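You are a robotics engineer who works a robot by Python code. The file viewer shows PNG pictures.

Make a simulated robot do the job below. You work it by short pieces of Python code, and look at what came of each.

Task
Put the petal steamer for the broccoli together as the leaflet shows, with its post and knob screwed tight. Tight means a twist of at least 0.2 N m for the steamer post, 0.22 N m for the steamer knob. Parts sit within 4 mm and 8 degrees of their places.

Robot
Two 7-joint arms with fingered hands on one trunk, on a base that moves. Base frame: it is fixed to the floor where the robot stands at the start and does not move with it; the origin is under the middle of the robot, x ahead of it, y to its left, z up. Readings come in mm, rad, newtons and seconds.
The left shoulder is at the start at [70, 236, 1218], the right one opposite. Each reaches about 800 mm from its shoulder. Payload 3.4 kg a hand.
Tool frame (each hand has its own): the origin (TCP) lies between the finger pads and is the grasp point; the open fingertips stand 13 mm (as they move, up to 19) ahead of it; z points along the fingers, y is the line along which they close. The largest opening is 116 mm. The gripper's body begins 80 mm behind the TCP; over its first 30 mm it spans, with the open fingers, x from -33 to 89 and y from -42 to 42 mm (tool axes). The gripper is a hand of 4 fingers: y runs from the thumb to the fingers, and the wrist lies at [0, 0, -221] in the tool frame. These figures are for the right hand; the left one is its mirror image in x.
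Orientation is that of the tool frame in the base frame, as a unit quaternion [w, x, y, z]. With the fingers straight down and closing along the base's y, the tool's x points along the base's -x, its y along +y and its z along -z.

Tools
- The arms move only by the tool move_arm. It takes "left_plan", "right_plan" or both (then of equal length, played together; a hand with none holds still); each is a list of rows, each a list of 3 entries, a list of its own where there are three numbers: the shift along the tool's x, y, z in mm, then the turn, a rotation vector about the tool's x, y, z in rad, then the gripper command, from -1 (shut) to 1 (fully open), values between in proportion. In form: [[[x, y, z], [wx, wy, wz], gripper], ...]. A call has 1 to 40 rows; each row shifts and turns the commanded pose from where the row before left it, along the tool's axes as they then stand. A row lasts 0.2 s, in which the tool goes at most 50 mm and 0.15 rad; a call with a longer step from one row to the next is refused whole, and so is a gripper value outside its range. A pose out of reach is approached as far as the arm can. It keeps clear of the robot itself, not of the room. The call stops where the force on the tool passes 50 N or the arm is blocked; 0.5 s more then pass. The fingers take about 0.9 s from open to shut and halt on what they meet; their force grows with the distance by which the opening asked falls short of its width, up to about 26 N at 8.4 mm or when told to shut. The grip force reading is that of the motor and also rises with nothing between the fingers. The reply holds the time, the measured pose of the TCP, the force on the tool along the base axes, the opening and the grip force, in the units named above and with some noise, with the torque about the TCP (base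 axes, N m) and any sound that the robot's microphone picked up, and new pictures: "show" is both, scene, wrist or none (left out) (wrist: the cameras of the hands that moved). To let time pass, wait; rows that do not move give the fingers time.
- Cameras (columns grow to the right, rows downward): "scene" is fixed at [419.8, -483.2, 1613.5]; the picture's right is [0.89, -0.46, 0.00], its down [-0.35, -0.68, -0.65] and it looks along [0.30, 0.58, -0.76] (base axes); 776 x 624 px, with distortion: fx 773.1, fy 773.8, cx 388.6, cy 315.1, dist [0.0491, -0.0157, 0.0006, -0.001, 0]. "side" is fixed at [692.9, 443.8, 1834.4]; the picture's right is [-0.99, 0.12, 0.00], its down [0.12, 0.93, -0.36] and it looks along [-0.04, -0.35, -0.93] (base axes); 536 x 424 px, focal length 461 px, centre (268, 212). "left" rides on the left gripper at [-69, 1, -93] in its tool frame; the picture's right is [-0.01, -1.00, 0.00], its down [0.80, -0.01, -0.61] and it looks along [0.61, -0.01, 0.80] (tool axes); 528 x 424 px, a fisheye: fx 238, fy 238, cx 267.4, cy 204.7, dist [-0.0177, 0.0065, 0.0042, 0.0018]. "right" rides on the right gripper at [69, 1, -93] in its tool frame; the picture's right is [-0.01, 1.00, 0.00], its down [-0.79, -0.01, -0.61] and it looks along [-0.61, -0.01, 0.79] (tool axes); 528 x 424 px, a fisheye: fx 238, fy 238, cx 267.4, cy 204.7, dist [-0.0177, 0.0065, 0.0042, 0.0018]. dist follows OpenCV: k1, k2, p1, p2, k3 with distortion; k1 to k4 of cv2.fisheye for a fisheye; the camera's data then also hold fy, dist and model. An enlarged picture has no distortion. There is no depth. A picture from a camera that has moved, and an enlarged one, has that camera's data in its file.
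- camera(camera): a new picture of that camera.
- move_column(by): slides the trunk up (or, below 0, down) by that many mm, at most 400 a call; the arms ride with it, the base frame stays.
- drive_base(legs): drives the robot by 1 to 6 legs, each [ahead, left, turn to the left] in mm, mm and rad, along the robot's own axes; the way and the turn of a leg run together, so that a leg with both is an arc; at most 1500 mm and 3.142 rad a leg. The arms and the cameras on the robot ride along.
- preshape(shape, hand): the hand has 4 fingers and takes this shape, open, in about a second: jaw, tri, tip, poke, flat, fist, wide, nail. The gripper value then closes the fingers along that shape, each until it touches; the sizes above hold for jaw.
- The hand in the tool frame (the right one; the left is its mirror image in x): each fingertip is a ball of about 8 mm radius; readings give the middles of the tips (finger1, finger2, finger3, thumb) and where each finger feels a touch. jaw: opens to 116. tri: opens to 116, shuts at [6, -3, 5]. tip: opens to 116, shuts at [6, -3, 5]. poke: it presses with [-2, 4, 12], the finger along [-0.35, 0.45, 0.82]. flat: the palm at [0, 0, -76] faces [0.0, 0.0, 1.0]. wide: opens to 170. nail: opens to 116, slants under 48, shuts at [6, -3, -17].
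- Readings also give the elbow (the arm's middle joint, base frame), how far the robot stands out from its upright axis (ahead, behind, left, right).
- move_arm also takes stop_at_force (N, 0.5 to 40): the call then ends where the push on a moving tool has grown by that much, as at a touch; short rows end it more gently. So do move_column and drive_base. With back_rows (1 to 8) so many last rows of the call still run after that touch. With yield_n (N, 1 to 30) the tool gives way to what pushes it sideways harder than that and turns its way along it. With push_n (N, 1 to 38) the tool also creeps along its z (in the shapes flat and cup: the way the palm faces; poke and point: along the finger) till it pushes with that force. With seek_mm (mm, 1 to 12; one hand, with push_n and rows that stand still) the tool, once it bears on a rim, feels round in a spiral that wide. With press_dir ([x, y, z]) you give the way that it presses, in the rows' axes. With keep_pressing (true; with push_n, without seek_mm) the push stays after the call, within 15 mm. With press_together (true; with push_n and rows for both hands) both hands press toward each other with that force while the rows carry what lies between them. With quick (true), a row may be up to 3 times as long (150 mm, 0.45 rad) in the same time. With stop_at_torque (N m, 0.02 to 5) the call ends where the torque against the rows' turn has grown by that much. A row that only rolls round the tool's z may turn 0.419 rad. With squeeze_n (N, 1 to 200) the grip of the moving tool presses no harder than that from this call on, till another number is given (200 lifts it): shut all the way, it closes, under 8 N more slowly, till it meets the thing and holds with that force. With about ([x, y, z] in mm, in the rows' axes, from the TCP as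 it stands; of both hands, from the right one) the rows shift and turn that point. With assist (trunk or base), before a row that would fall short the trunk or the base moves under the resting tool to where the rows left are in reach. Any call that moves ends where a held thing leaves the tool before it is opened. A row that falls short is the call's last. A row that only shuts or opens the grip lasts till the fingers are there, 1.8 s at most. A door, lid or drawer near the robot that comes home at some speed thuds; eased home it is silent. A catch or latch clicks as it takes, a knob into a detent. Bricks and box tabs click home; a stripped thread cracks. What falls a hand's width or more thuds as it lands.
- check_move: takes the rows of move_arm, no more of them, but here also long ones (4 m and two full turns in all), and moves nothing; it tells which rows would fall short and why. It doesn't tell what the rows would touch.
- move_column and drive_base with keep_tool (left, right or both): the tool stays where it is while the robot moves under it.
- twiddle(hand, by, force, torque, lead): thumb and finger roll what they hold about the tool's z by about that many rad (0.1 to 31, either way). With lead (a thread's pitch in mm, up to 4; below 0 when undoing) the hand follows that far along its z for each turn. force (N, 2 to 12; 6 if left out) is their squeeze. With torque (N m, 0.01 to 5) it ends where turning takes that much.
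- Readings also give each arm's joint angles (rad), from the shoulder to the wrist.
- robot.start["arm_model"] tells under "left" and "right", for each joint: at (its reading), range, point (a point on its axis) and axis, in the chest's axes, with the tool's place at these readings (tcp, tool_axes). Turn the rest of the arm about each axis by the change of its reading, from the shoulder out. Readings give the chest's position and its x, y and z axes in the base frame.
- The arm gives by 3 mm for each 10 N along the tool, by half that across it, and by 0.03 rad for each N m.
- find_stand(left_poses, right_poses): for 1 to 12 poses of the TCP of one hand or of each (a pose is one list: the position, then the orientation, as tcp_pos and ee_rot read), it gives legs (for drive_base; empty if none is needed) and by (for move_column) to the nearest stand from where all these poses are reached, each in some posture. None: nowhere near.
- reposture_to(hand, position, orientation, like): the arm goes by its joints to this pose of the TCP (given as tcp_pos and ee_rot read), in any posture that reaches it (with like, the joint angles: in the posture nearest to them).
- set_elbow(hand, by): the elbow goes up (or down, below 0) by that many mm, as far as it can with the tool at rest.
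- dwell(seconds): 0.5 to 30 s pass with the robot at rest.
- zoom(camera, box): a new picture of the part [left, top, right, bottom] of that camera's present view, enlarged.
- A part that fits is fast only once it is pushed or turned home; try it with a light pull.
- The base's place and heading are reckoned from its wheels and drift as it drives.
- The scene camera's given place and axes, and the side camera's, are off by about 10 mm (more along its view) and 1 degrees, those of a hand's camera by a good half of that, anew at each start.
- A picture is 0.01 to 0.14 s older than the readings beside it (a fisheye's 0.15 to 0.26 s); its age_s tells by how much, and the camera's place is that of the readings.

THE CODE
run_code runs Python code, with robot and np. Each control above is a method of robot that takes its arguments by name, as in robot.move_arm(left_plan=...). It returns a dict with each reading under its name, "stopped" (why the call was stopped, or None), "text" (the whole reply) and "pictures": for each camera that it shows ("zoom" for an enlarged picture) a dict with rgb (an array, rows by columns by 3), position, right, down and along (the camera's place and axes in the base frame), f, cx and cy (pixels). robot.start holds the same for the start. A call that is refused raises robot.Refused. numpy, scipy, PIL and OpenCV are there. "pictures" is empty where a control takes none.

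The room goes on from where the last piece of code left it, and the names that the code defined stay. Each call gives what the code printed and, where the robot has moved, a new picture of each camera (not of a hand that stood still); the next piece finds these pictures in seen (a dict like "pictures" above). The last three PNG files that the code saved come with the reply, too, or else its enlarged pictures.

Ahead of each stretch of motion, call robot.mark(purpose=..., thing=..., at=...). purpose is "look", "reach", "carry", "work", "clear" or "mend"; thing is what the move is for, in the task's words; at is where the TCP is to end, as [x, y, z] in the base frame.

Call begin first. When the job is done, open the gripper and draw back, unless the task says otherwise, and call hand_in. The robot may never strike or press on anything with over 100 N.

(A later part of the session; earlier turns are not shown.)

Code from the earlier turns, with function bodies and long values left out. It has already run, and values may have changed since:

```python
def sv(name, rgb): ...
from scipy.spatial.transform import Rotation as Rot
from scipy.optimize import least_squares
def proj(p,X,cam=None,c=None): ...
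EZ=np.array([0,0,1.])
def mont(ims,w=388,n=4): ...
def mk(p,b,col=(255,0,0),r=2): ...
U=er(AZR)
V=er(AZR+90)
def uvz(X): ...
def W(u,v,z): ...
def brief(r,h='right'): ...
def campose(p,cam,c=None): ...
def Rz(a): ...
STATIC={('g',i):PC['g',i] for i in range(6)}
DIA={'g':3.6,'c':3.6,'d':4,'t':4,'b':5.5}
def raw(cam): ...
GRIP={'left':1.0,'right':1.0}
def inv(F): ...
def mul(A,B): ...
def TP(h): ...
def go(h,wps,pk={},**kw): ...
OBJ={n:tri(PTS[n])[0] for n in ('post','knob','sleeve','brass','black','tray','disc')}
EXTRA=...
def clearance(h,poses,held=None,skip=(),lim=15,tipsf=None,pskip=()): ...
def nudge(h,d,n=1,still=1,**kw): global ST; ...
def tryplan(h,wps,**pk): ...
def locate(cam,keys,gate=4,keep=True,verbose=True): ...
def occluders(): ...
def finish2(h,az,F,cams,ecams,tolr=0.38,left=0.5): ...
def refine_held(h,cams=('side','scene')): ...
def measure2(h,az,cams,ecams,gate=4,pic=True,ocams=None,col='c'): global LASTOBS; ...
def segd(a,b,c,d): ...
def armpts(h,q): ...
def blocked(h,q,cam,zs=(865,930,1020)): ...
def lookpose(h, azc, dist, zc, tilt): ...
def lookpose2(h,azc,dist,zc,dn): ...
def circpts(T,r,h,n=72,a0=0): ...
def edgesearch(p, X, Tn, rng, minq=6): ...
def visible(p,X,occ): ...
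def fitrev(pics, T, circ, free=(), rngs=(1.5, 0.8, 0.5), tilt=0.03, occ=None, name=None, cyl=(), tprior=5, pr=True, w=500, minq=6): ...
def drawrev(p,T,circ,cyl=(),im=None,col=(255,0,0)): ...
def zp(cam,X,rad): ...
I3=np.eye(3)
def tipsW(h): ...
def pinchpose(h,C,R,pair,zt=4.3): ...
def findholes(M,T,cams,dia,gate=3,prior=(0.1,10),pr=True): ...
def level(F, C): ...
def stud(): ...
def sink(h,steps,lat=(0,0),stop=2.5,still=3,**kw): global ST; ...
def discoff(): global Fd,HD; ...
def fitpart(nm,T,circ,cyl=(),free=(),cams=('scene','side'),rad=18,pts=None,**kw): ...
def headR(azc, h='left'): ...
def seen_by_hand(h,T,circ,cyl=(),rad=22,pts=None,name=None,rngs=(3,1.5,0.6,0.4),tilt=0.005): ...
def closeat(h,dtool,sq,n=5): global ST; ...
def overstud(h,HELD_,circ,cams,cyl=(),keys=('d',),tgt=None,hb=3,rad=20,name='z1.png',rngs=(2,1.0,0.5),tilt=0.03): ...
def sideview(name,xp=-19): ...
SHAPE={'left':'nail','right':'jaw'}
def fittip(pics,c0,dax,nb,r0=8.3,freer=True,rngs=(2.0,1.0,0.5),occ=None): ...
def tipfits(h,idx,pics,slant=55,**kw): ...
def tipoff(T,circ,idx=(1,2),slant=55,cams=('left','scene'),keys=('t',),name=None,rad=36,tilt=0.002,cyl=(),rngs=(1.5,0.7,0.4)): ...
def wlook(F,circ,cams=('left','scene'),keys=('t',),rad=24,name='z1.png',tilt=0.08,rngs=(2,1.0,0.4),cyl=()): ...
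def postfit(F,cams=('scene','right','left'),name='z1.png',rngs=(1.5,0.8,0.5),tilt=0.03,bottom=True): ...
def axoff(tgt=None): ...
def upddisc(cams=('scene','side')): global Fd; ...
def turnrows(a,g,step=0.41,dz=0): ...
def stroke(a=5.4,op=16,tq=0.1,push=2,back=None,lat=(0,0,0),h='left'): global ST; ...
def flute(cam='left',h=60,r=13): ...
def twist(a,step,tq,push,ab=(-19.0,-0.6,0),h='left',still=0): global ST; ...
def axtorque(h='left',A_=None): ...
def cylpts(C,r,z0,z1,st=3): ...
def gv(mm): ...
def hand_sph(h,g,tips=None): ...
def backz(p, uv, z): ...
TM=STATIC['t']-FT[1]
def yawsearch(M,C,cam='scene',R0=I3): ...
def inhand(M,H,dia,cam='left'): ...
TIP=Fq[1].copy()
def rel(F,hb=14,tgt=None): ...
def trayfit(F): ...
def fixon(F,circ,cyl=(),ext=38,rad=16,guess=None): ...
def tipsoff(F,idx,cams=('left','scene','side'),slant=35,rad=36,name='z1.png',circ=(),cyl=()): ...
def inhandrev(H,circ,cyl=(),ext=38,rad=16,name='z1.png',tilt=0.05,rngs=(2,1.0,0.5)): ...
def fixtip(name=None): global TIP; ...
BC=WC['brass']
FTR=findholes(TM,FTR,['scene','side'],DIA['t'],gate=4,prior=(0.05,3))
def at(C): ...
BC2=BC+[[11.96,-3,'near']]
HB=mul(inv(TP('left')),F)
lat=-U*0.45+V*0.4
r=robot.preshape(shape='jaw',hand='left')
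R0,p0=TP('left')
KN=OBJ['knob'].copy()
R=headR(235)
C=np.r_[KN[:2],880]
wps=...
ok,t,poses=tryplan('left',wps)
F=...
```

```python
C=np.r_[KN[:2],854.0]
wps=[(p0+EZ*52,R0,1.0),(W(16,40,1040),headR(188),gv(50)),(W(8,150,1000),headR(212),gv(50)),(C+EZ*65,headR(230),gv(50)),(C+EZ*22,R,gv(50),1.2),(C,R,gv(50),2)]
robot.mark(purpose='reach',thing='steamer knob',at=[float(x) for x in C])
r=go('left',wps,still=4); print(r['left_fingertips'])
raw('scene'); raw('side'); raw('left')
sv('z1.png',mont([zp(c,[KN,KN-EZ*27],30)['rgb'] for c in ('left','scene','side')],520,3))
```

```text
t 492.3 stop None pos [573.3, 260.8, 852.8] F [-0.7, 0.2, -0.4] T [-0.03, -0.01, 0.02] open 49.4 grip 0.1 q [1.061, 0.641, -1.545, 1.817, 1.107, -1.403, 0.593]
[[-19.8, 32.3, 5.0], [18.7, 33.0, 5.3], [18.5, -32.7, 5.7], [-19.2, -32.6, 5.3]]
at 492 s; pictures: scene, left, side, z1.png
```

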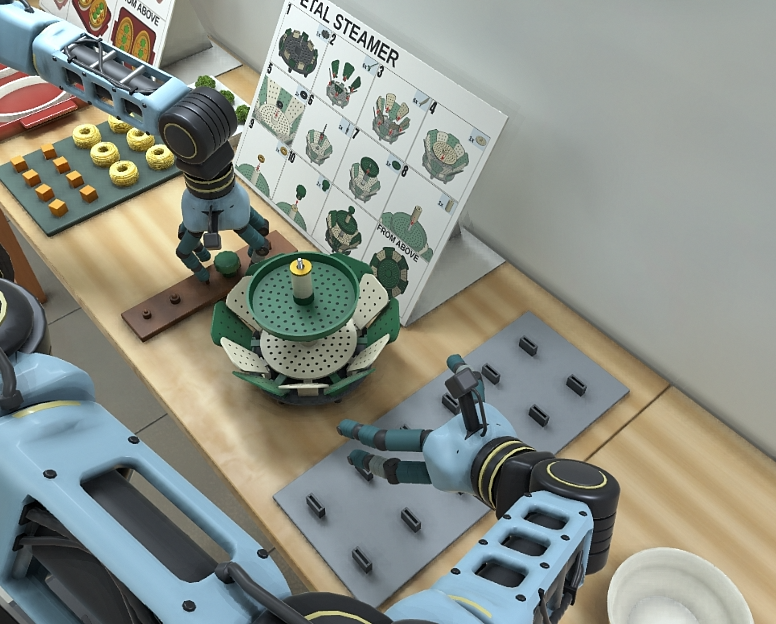

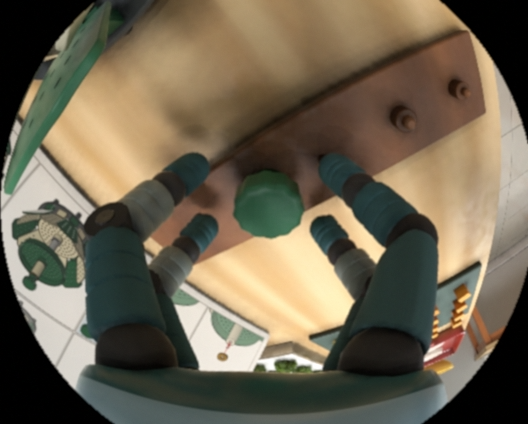

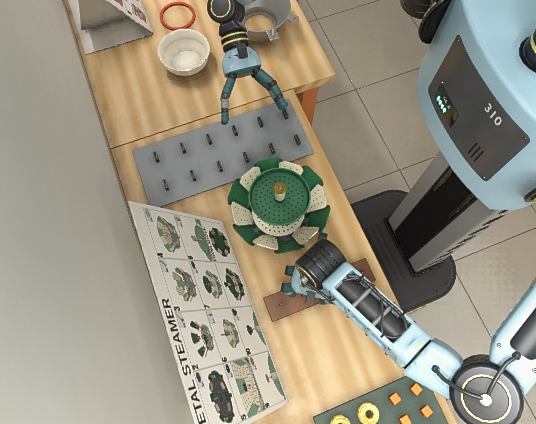

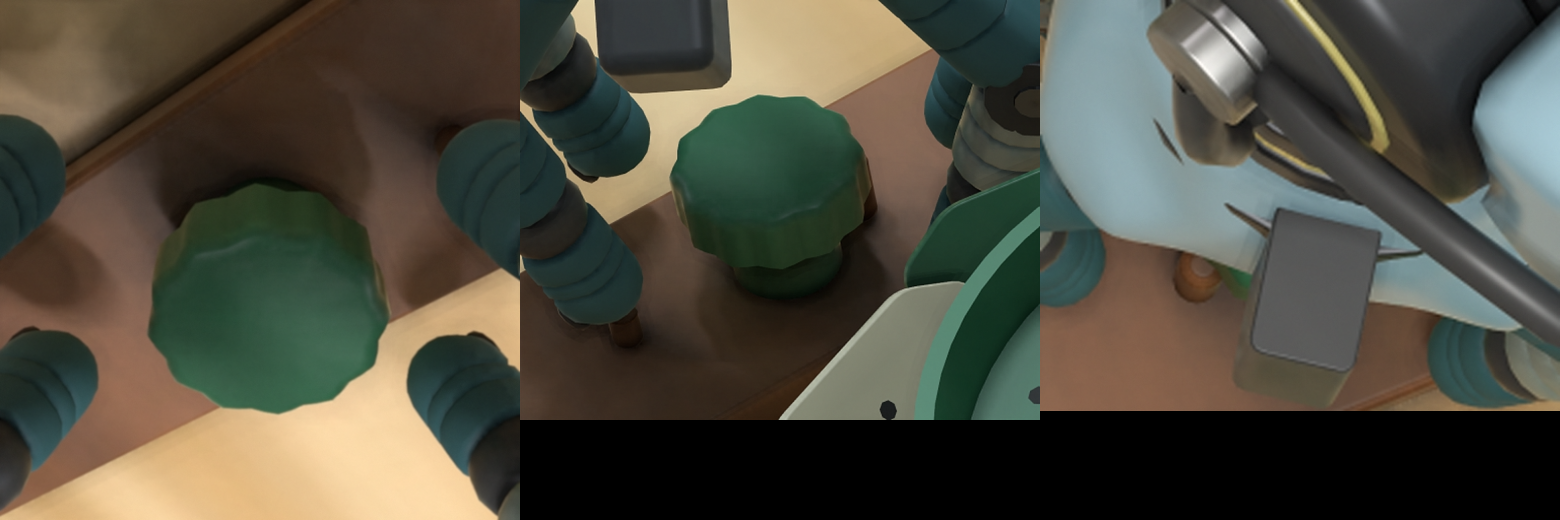

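```python
KP=dict(R=17.5,d=1.1,ht=-0.8,hb=-14.0,rn=10.0,hn=-27.0)
def knobpts(P,part,o,n=144):
    a=np.linspace(0,2*np.pi,n,endpoint=False)+np.pi/n; c=(np.cos(a)*o[0]+np.sin(a)*o[1])/np.hypot(o[0],o[1])
    a=a[{'top':c<-0.2,'bot':c>0.2,'neck':c>0.3}[part]]; return a
def kxyz(P,part,a):
    r=np.full(len(a),P['rn']) if part=='neck' else P['R']-P['d']*np.abs(np.sin(6*a))
    return np.c_[r*np.cos(a),r*np.sin(a),0*a+P[{'top':'ht','bot':'hb','neck':'hn'}[part]]]
def kvis(p,T,part,X,occ):
    m=visible(p,X,occ)
    if part=='neck':
        o=(campose(p,p['cam'])[1]-T[1])@T[0]; L=(X-T[1])@T[0]; s=(KP['hb']-L[:,2])/(o[2]-L[:,2]); Q=L+(o-L)*s[:,None]
        m&=(np.hypot(Q[:,0],Q[:,1])>KP['R']+0.5)|(s<0)|(s>1)
    return m
def fitknob(pics,T,free=(),rngs=(1.5,0.8,0.5),tilt=0.02,tprior=5,name=None,w=520,parts=('top','bot','neck'),yaws=None):
    occ=occluders(); best=None
    for y in (yaws if yaws is not None else [0]):
        P=dict(KP); Tn=(T[0]@Rz(y),T[1]); Tp=Tn
        for rg in rngs:
            OB=[]; R0,t0=Tn; tot=0
            for p in pics:
                o=(campose(p,p['cam'])[1]-t0)@R0
                for part in parts:
                    a=knobpts(P,part,o); X=kxyz(P,part,a)@R0.T+t0; m=kvis(p,Tn,part,X,occ)
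                    if m.sum()<3: continue
                    Tg=(kxyz(P,part,a+0.004)-kxyz(P,part,a-0.004))@R0.T; Tg/=np.linalg.norm(Tg,axis=1)[:,None]; tot+=m.sum()
                    u,n,k,ok=edgesearch(p,X[m],Tg[m],rg,4); OB.append((p,part,a[m][ok],u[ok],n[ok],k[ok]))
            OB=[o for o in OB if len(o[2])]
            def unp(v):
                Q=dict(P)
                for f,x in zip(free,v[6:]): Q[f]+=x
                return R0@Rot.from_rotvec(v[:3]).as_matrix(),t0+v[3:6],Q
            def res(v):
                R,t,Q=unp(v); e=np.concatenate([((proj(p,kxyz(Q,part,a)@R.T+t)-u)*n).sum(1)/k/0.1 for p,part,a,u,n,k in OB])
                return np.r_[np.sign(e)*1.5*np.sqrt(np.log1p((e/1.5)**2))*0.35,(R[:,2]-Tp[0][:,2])/tilt,(t-Tp[1])/tprior,np.array(v[6:])/1.5]
            s=least_squares(res,np.zeros(6+len(free)),x_scale=[.01]*3+[1]*(3+len(free))); R,t,P=unp(s.x); Tn=(R,t)
        N=sum(len(o[2]) for o in OB); e=0.15*np.sqrt(np.expm1((s.fun[:N]/0.35/1.5)**2)); sc=(e<0.15).sum()
        if best is None or sc>best[0]: best=(sc,Tn,P,np.median(e),N,tot,[(o[0]['cam'],o[1],len(o[2])) for o in OB])
    sc,Tn,P,me,N,tot,cnt=best
    print('knob',sc,'of',N,'of',tot,'med %.2f'%me,'at',uvz(Tn[1]).round(2),'tilt',np.degrees([Tn[0][:,2]@U,Tn[0][:,2]@V]).round(2),{f:round(P[f],2) for f in free})
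    if name:
        ims=[]
        for p in pics:
            im=p['rgb'].copy(); o=(campose(p,p['cam'])[1]-Tn[1])@Tn[0]
            for part in parts:
                X=kxyz(P,part,knobpts(P,part,o))@Tn[0].T+Tn[1]; m=kvis(p,Tn,part,X,occ)
                if m.any(): mk(im,proj(p,X[m]),(255,0,0),1)
            ims.append(im)
        sv(name,mont(ims,w,len(ims)))
    return Tn,P
ps=zp('scene',[KN,KN-EZ*27],24); pl=zp('left',[KN,KN-EZ*27],24)
FK,P=fitknob([ps],(I3,KN),free=('R','d','ht','hb','rn'),tilt=0.002,tprior=0.3,yaws=[0,7.5,15,22.5],name='z1.png',w=700)
KP.update(P)
Fl,_=fitknob([pl],FK,tilt=0.003,rngs=(3,2,1,0.5),name='z2.png',w=700)
print('in the tool',mul(inv(TP('left')),Fl)[1].round(2))
```

```text
knob 123 of 141 of 184 med 0.05 at [  4.29 192.19 856.71] tilt [-0.   -0.02] {'R': np.float64(15.94), 'd': np.float64(-1.02), 'ht': np.float64(-0.35), 'hb': np.float64(-13.74), 'rn': np.float64(9.77)}
knob 88 of 135 of 150 med 0.10 at [  6.15 196.16 855.24] tilt [0.02 0.02] {}
in the tool [ 4.67 -2.51 -0.94]
at 492 s; pictures: z1.png, z2.png
```

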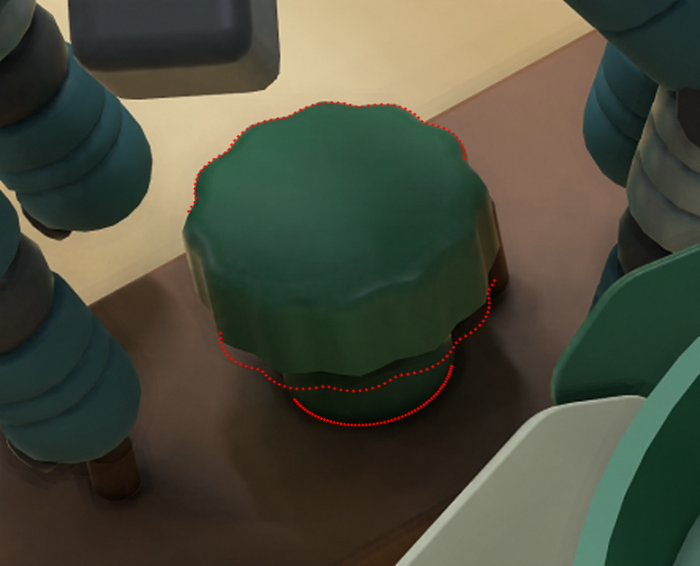

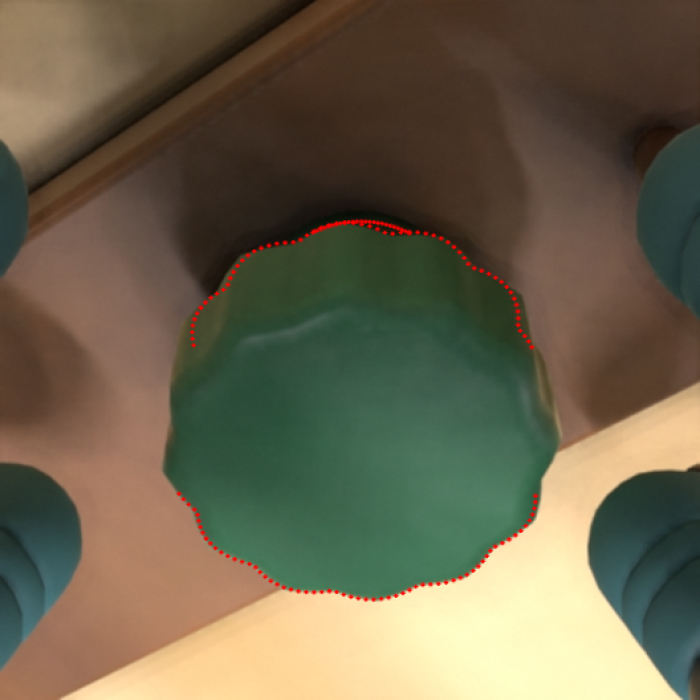

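```python
def kxyz(P,part,a):
    tri=np.abs(((a*12/(2*np.pi))+0.5)%1-0.5)*2
    r=np.full(len(a),P['rn']) if part=='neck' else P['R']-P['d']*(0.6*tri+0.4*np.abs(np.sin(6*a)))
    return np.c_[r*np.cos(a),r*np.sin(a),0*a+P[{'top':'ht','bot':'hb','neck':'hn'}[part]]]
KP=dict(R=17.1,d=1.2,ht=-0.35,hb=-11.7,rn=9.8,hn=-27.0)
FK,P=fitknob([ps],(I3,KN),free=('R','d','ht','hb','rn'),tilt=0.002,tprior=0.3,yaws=[0,5,10,15,20,25],rngs=(1,0.6,0.4),name='z1.png',w=700)
KP.update(P)
Fl,_=fitknob([pl],(FK[0],Fl[1]),tilt=0.003,rngs=(2,1,0.5),name='z2.png',w=700)
print('in the tool',mul(inv(TP('left')),Fl)[1].round(2))
```

```text
knob 169 of 180 of 184 med 0.04 at [  4.32 192.16 856.71] tilt [ 0.02 -0.03] {'R': np.float64(16.17), 'd': np.float64(-1.1), 'ht': np.float64(-0.55), 'hb': np.float64(-10.95), 'rn': np.float64(9.75)}
knob 136 of 155 of 165 med 0.05 at [  4.73 194.1  857.57] tilt [ 0.03 -0.03] {}
in the tool [ 2.16 -2.5  -3.26]
at 492 s; pictures: z1.png, z2.png
```

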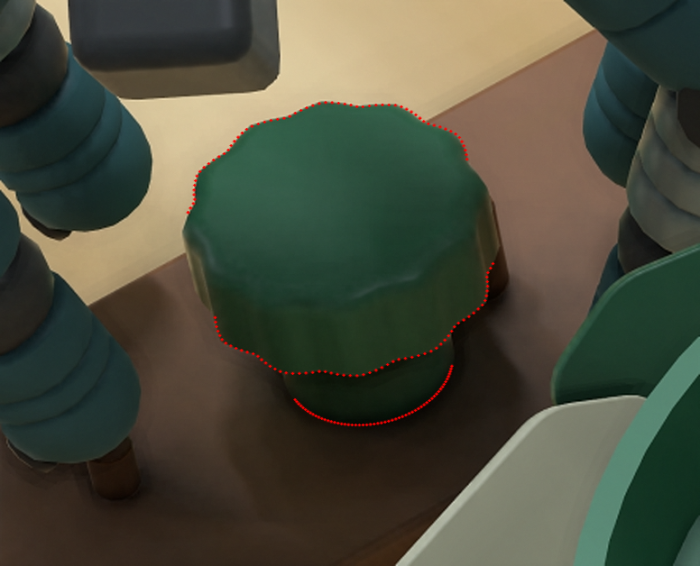

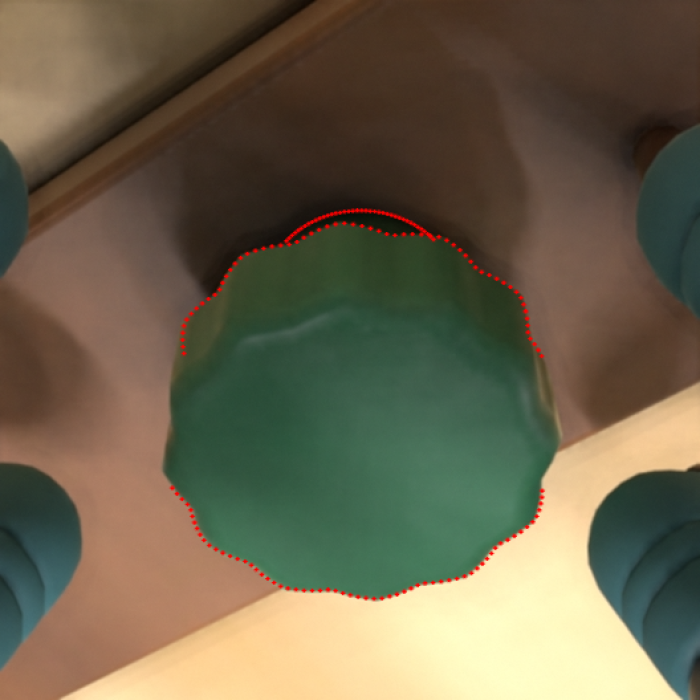

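```python
rows=[[[1.4,-2.0,-1.3],[0,0,0],gv(36)],[[0,0,0],[0,0,0],gv(36)]]+[[[0,0,0],[0,0,0],-1]]*4
r=robot.move_arm(left_plan=rows,squeeze_n=12); ST=r; GRIP['left']=-1; brief(r,'left'); print(r['left_fingertips'],r.get('left_touch'),r.get('left_mean force'))
raw('scene'); raw('side'); raw('left')
ps=zp('scene',[KN,KN-EZ*27],24); pl=zp('left',[KN,KN-EZ*27],24)
FK2,_=fitknob([ps],FK,tilt=0.02,tprior=1,yaws=[0,-8,8],name='z1.png',w=600)
Fl,_=fitknob([pl],(FK2[0],TP('left')[1]+TP('left')[0]@np.array([0.5,0,-2.0])),tilt=0.02,rngs=(2,1,0.5),name='z2.png',w=600)
HK=mul(inv(TP('left')),Fl); print('in the tool',HK[1].round(2),HK[0][:,2].round(3))
```

```text
t 495.1 stop None pos [571.1, 263.4, 855.0] F [0.0, -0.6, 0.4] T [-0.01, -0.01, 0.01] open 9.3 grip 11.9 q [1.061, 0.651, -1.543, 1.826, 1.108, -1.403, 0.592]
[[-18.7, 5.7, 1.7], [19.4, 11.3, 3.1], [18.7, -5.8, 1.7], [-20.5, -10.8, 2.9]] [[-14.8, 5.6, 3.7], [14.5, 7.4, 3.9], [15.1, -6.9, 3.7], [-14.8, -6.6, 3.6]] [0.07, -0.05, -0.21]
knob 58 of 73 of 75 med 0.06 at [  4.47 192.83 857.31] tilt [-0.27 -0.2 ] {}
knob 37 of 42 of 44 med 0.04 at [  5.78 193.98 856.14] tilt [-0.12  0.15] {}
in the tool [ 1.69 -0.41 -2.25] [-0.006 -0.007 -1.   ]
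at 495 s; pictures: scene, left, side, z1.png, z2.png
```

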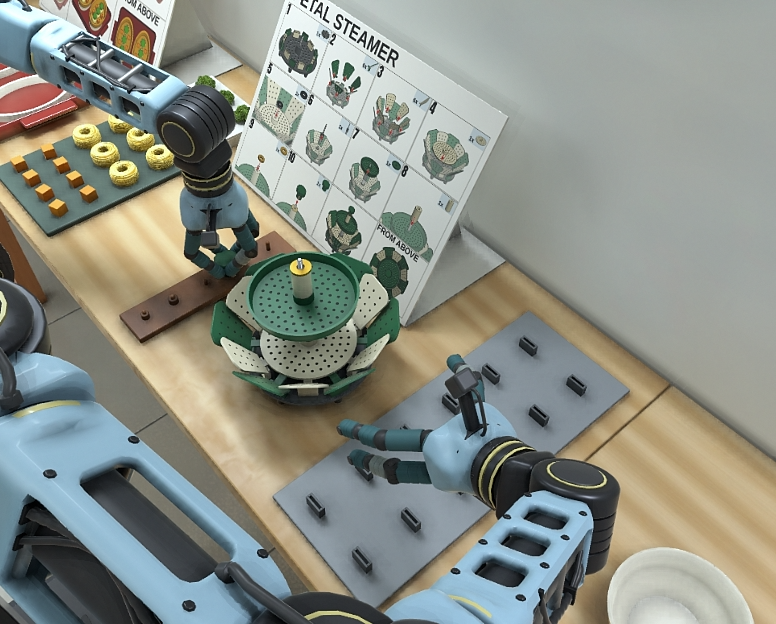

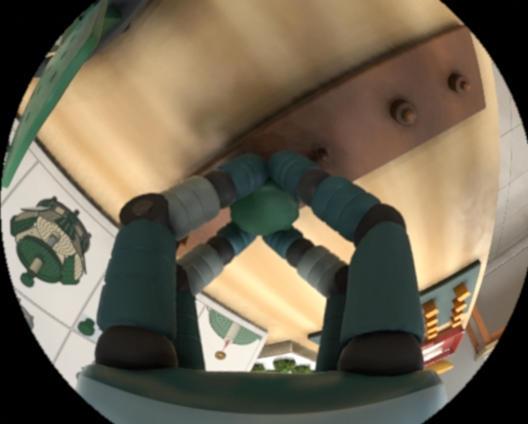

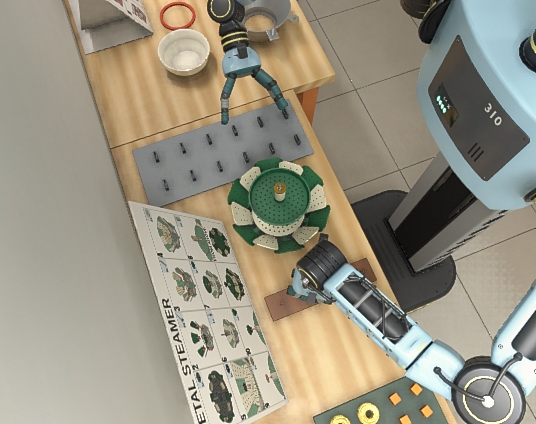

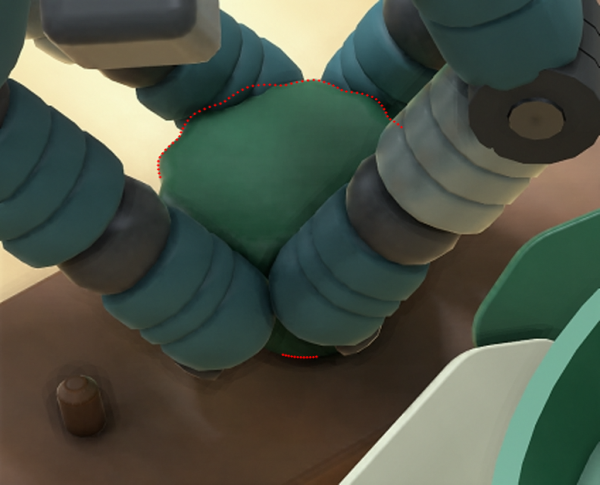

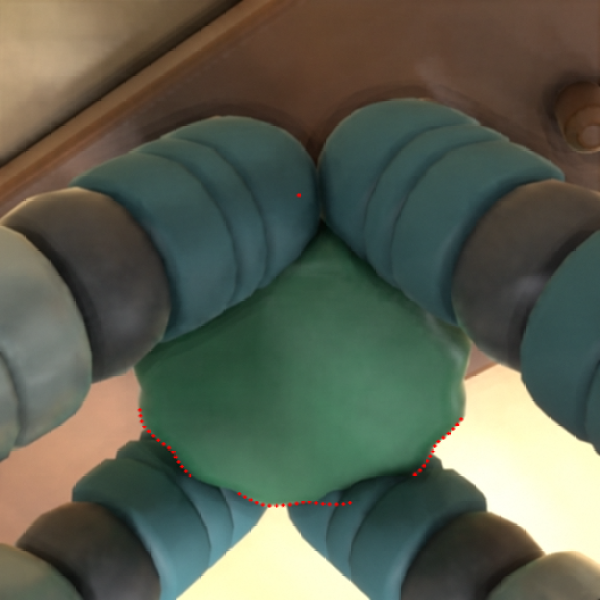

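```python
upddisc(); fixtip()
FTR=findholes(TM,FTR,['scene','side'],DIA['t'],gate=4,prior=(0.05,3)); STATIC['t']=TM@FTR[0].T+FTR[1]
EXTRA.pop('knob',None)
HK=(HK[0],np.array([0.6,-0.3,-2.3]))
raw('left'); R0,p0=TP('left'); R=headR(335)
Cend=TIP+EZ*(27+5)-R@HK[1]
robot.mark(purpose='carry',thing='steamer knob',at=[float(x) for x in Cend-EZ*13])
wps=[(p0+EZ*25,R0,-1,1.5),(W(4,180,960),headR(255),-1),(W(3,110,1050),headR(285),-1),(Cend+EZ*20+V*8,headR(322),-1),(Cend,R,-1,1.2)]
ok,t,poses=tryplan('left',wps); print(ok,t,len(poses)); out=clearance('left',[(p,R_,gv(12)) for p,R_,g in poses],lim=30)
for p,R_,g in poses: print(uvz(R_@(HK[1]+[0,0,27])+p).round(0),end=' ')
r=go('left',wps,still=4); print(r['left_fingertips'],r.get('left_touch'))
def knoblook(H,cams=('scene','left','right'),name='z1.png',yaws=(0,-6,6),tilt=0.02,rngs=(1.5,0.8,0.5)):
    raw('scene'); raw('side')
    for c in cams:
        if c in ('left','right'):
            try: locate(c,['t'],4,keep=False,verbose=False)
            except Exception: print('no fix',c)
    F=mul(TP('left'),H); pics=[zp(c,[F[1],F[1]-EZ*27],22) for c in cams]; pics=[p for p in pics if p is not None]
    F,_=fitknob(pics,F,tilt=tilt,yaws=yaws,rngs=rngs,name=name,w=1530//len(pics)); d=F[1]-F[0][:,2]*27-TIP
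    print('bottom from the tip',np.array([d@U,d@V,d[2]]).round(2),'in the tool',mul(inv(TP('left')),F)[1].round(2)); return F,d
F,d=knoblook(HK)
```

```text
disc at [  2.     2.93 876.15] turned since start deg -8.98 tilt [-0.05 -0.  ]
fit {'scene': 51, 'side': 54} med 0.08, 4 over 0.3; at [   1.93    2.46 1005.85] tilt (u,v) deg [ 0.02 -0.01]
[('scene', 74), ('side', 77)] med 0.067 max 0.29 at [  1.84   2.74 952.9 ] tilt (u,v) deg [0.02 0.04]
True every row is in reach 17
left clearances {('hand', 'board'): (25.9, 1), ('hand', 'table'): (29.8, 1), ('hand', 'post'): (22.1, 17), ('hand', 'brass2'): (29.0, 17)}
[  5. 193. 844.] [  5. 191. 866.] [  4. 187. 894.] [  4. 181. 922.] [  4. 170. 947.] [  3. 155. 969.] [  3. 138. 990.] [   3.  121. 1010.] [   3.  104. 1024.] [   2.   85. 1027.] [   2.   65. 1028.] [   2.   46. 1029.] [   2.   27. 1030.] [   2.   12. 1028.] [   2.    7. 1021.] [   2.    4. 1014.] [   2.    2. 1011.] t 499.4 stop None pos [612.6, 77.9, 1037.0] F [0.6, 0.5, -0.5] T [0.02, 0.01, 0.01] open 9.0 grip 12.3 q [1.393, 0.037, -1.386, 1.543, 1.377, -1.733, 2.599]
[[-18.5, 5.2, 0.6], [19.2, 9.8, 3.8], [18.7, -5.8, 1.7], [-19.2, -8.7, 2.5]] [[-14.5, 4.9, 3.4], [14.1, 7.4, 4.3], [14.8, -7.0, 3.6], [-15.1, -7.4, 2.9]]
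knob 128 of 189 of 312 med 0.09 at [   3.6     4.   1037.86] tilt [-1.2  -0.67] {}
bottom from the tip [2.24 1.85 5.01] in the tool [ 0.33  1.22 -1.58]
at 499 s; pictures: scene, left, side, z1.png
```

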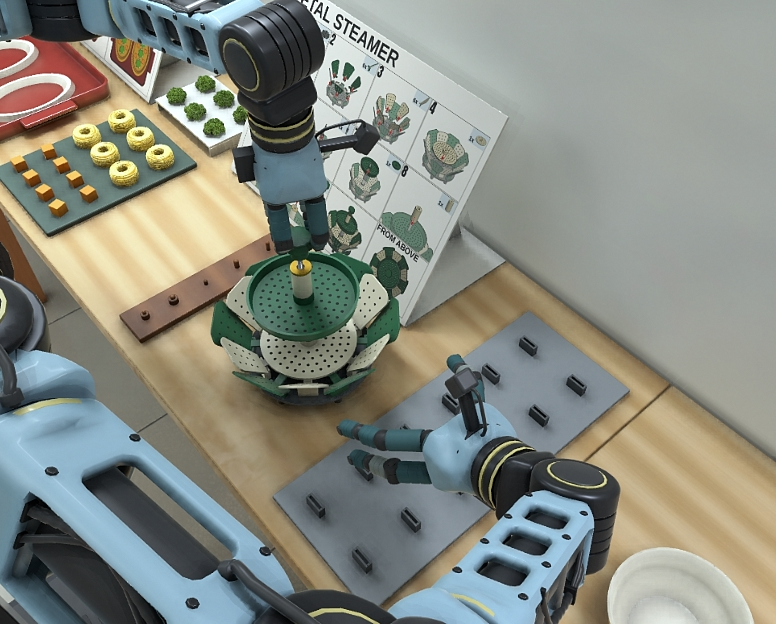

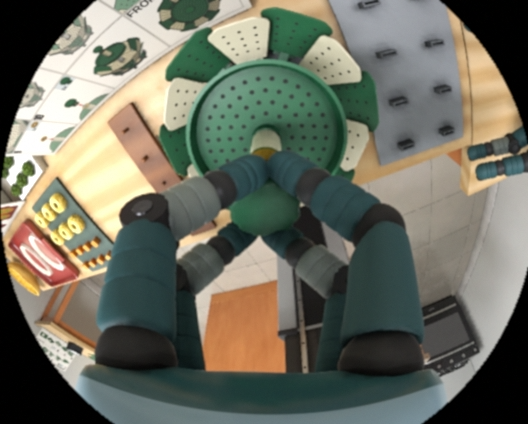

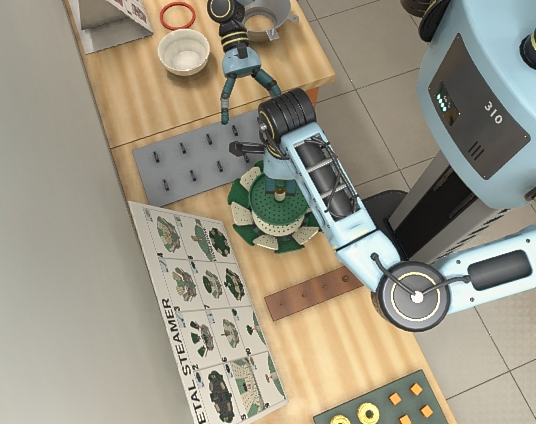

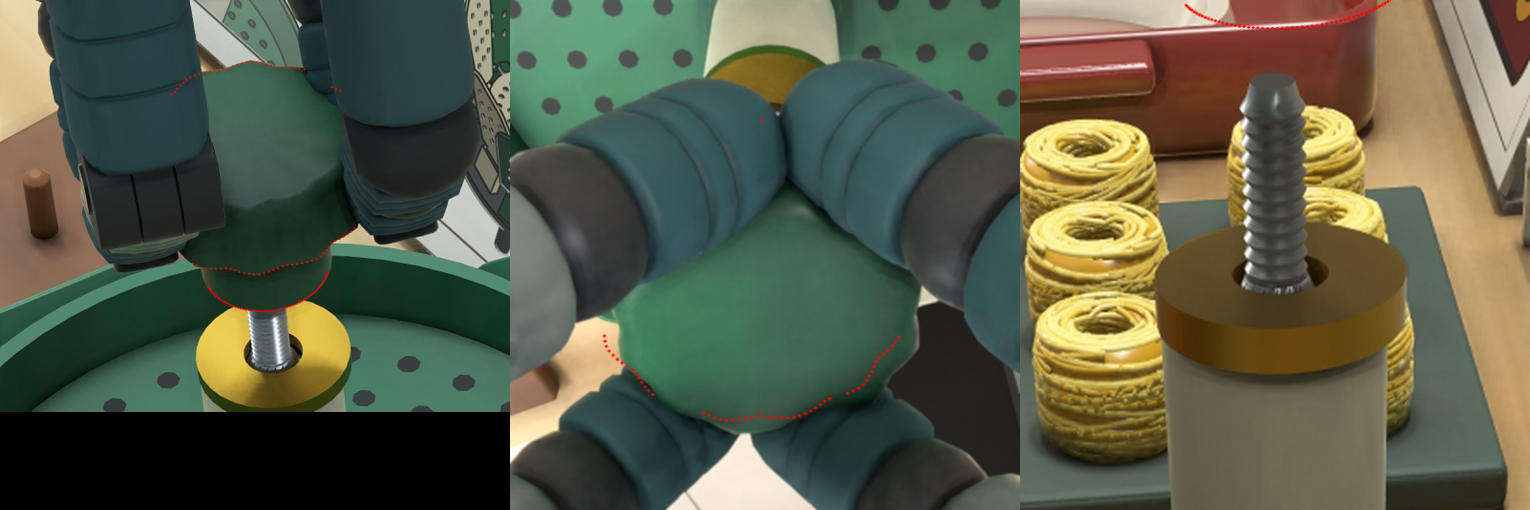

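```python
raw('scene'); locate('left',['t'],4,keep=False)
T=TP('left'); print(uvz(T[1]))
Fs=F; ps=zp('scene',[F[1],F[1]-EZ*27],22); pl=zp('left',[F[1],F[1]-EZ*27],22)
Fs,_=fitknob([ps],F,tilt=0.02,tprior=1)
ray=campose(ps,'scene')[1]-Fs[1]; ray/=np.linalg.norm(ray)
for s_ in (1.5,3,4.5):
    F_,_=fitknob([ps,pl],(Fs[0],Fs[1]+ray*s_),tilt=0.02,rngs=(1.0,0.6,0.4),name='z%d.png'%int(s_/1.5),w=600); print('  in the tool',mul(inv(T),F_)[1].round(2))
```

```text
locate left {'t': 56} med 0.017 max 0.47 rot [-2.1  0.9 -0.2] shift [-0.19  0.03  0.83] at pts [ 0.6   0.05 -0.94]
[   3.385    2.749 1036.277]
knob 106 of 123 of 132 med 0.04 at [   3.24    3.43 1038.55] tilt [-1.31 -0.64] {}
knob 148 of 178 of 194 med 0.04 at [   2.52    2.32 1039.88] tilt [-1.28 -0.69] {}
  in the tool [ 0.58 -0.77 -3.61]
knob 148 of 179 of 194 med 0.05 at [   2.52    2.32 1039.88] tilt [-1.27 -0.7 ] {}
  in the tool [ 0.57 -0.76 -3.61]
knob 136 of 171 of 199 med 0.04 at [   2.26    1.83 1040.42] tilt [-1.3  -0.64] {}
  in the tool [ 0.59 -1.32 -4.15]
at 499 s; pictures: z1.png, z2.png, z3.png
```

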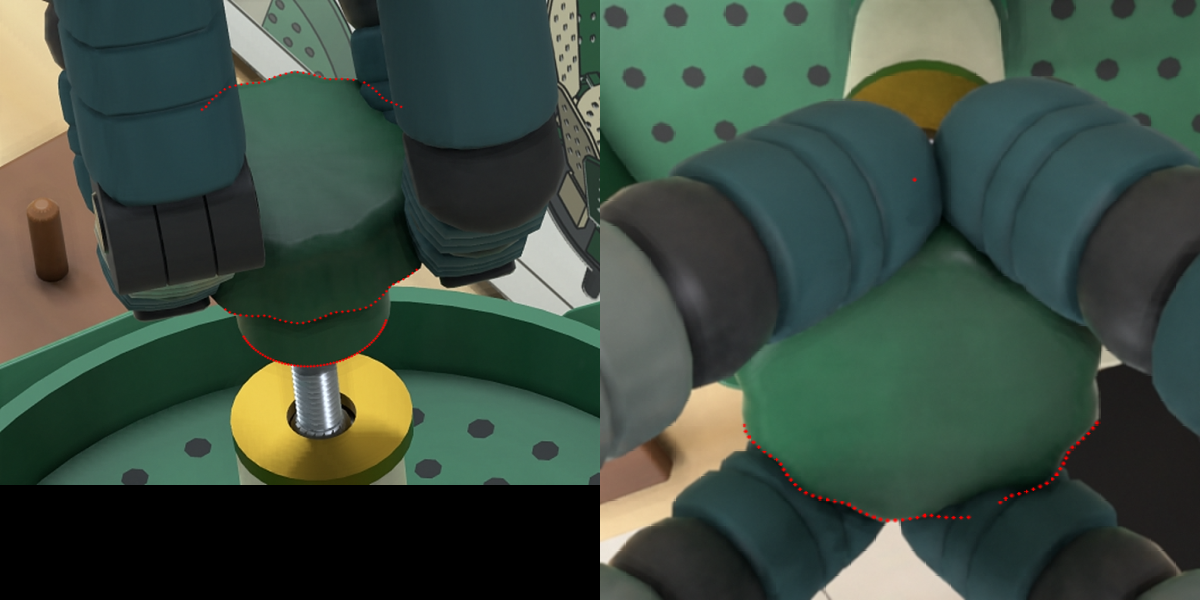

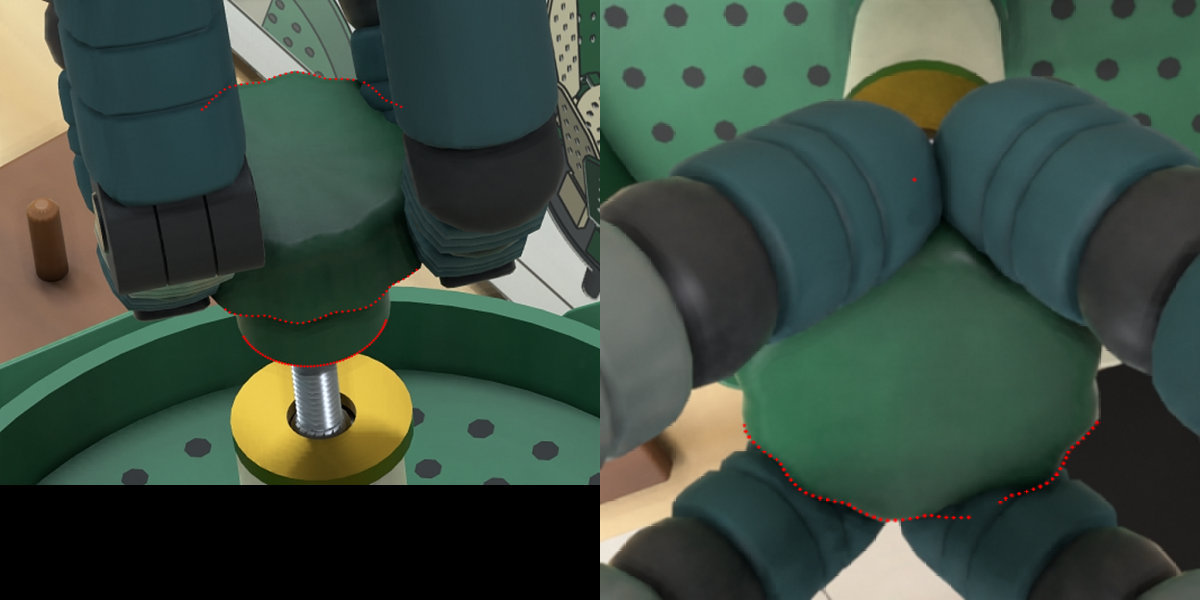

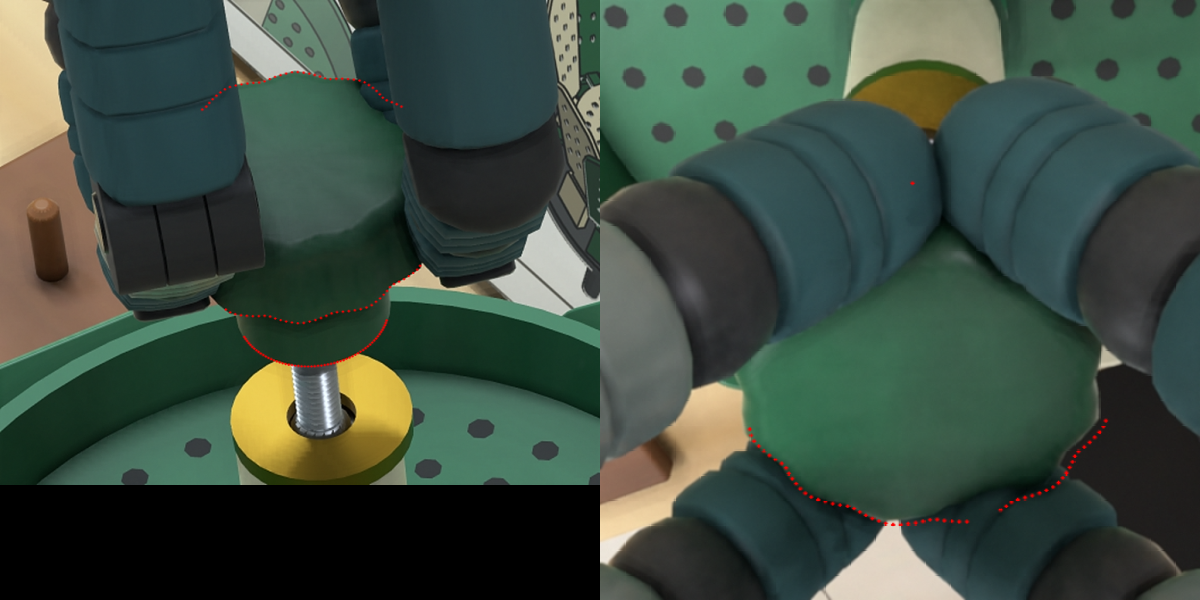

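```python
F,_=fitknob([ps,pl],(Fs[0],Fs[1]+ray*2),tilt=0.02,rngs=(1.0,0.6,0.4)); HK=mul(inv(T),F)
r=nudge('left',-U*0.8-V*0.1-EZ*5.2,n=2,still=4)
F,d=knoblook(HK,yaws=(0,),rngs=(1.0,0.6,0.4))
```

```text
knob 148 of 178 of 194 med 0.04 at [   2.52    2.32 1039.88] tilt [-1.28 -0.69] {}
t 500.7 stop None pos [610.7, 77.7, 1031.9] F [1.1, 0.6, -0.8] T [-0.01, -0.01, -0.01] open 9.0 grip 11.7 q [1.408, 0.044, -1.41, 1.552, 1.395, -1.71, 2.608]
knob 207 of 238 of 325 med 0.05 at [   0.83    2.7  1034.95] tilt [-1.22 -0.64] {}
bottom from the tip [-0.52  0.54  2.1 ] in the tool [ 0.5  -0.76 -3.71]
at 501 s; pictures: scene, left, side, z1.png
```

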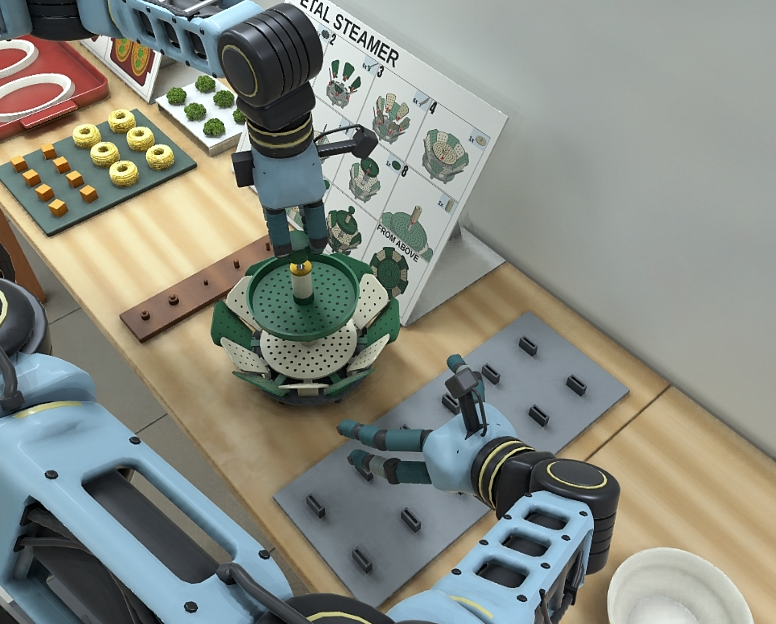

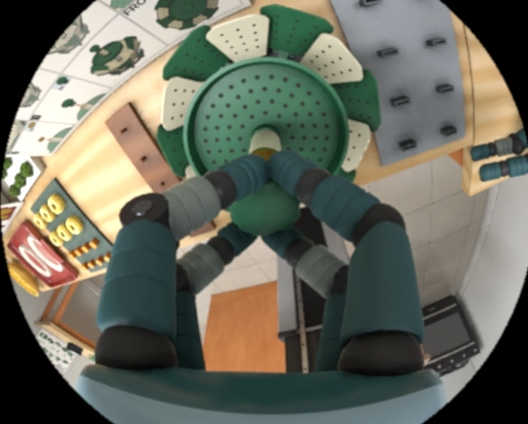

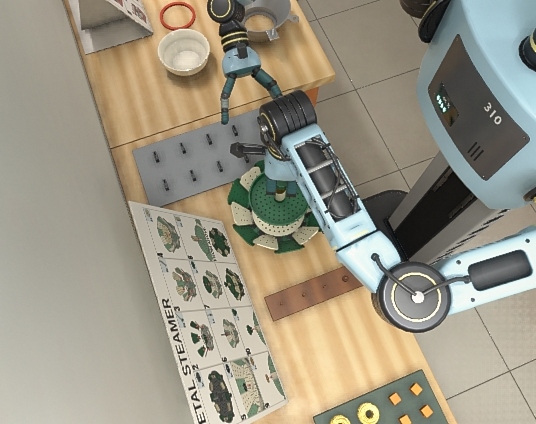

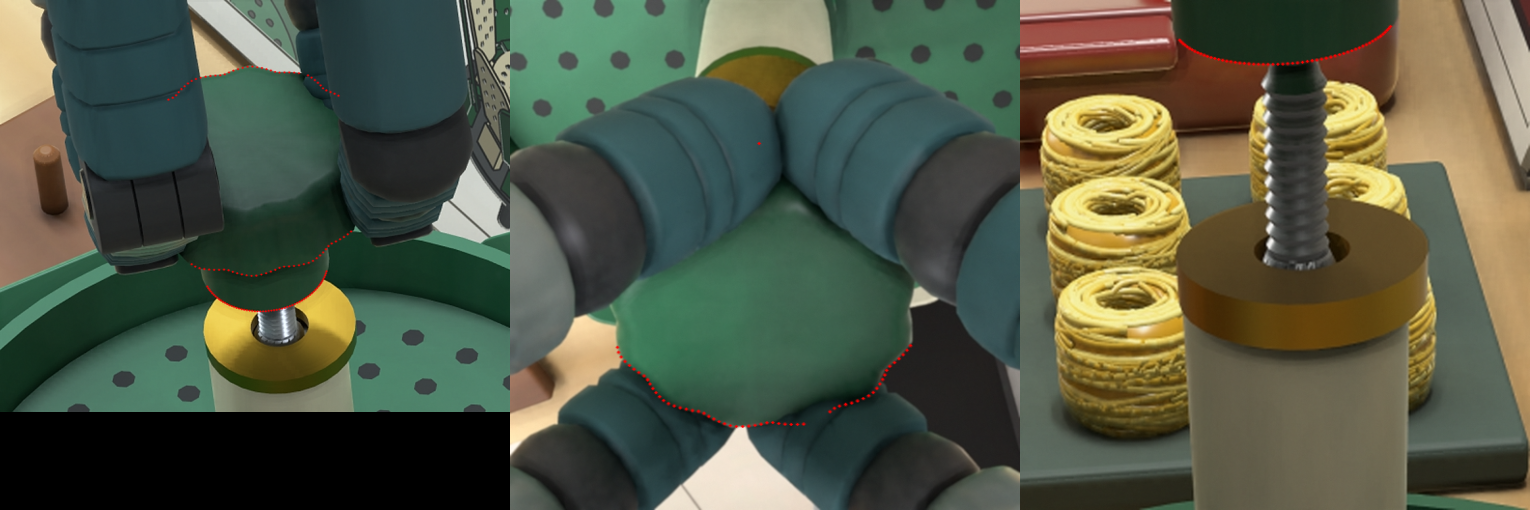

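```python
HK=mul(inv(TP('left')),F)
lat=U*0.35-V*0.15
r=sink('left',[1,1.5,1.5,1.5,1.5,1.5,1,1,1,1],lat=lat[:2],stop=2.5,still=3)
upddisc(('scene',))
F,d=knoblook(HK,yaws=(0,),rngs=(1.5,0.8,0.4),tilt=0.04); print('gap',F[1][2]-27-993.8, axoff(TIP))
```

```text
t 503.2 stop stopped in row 10 (left hand): the force on the tool changed by as much as was asked; the commanded pose now lies on the row's line, as far along as the tool got pos [610.2, 76.1, 1022.3] F [2.0, -0.7, -1.1] T [-0.01, 0.05, -0.01] open 8.9 grip 12.6 q [1.391, 0.045, -1.424, 1.55, 1.379, -1.696, 2.606]
mean force None [[-14.8, 6.2, 4.1], [14.2, 7.6, 4.0], [14.5, -6.0, 4.1], [-14.1, -6.7, 3.8]]
disc at [  1.42   3.25 876.  ] turned since start deg -8.81 tilt [-0.15  0.03]
knob 138 of 211 of 320 med 0.08 at [   1.23    2.83 1024.33] tilt [-0.29  0.06] {}
bottom from the tip [-0.56  0.35 -8.52] in the tool [ 1.24 -0.38 -3.47]
gap 3.5282816841436215 [0.61 0.14]
at 503 s; pictures: scene, left, side, z1.png
```

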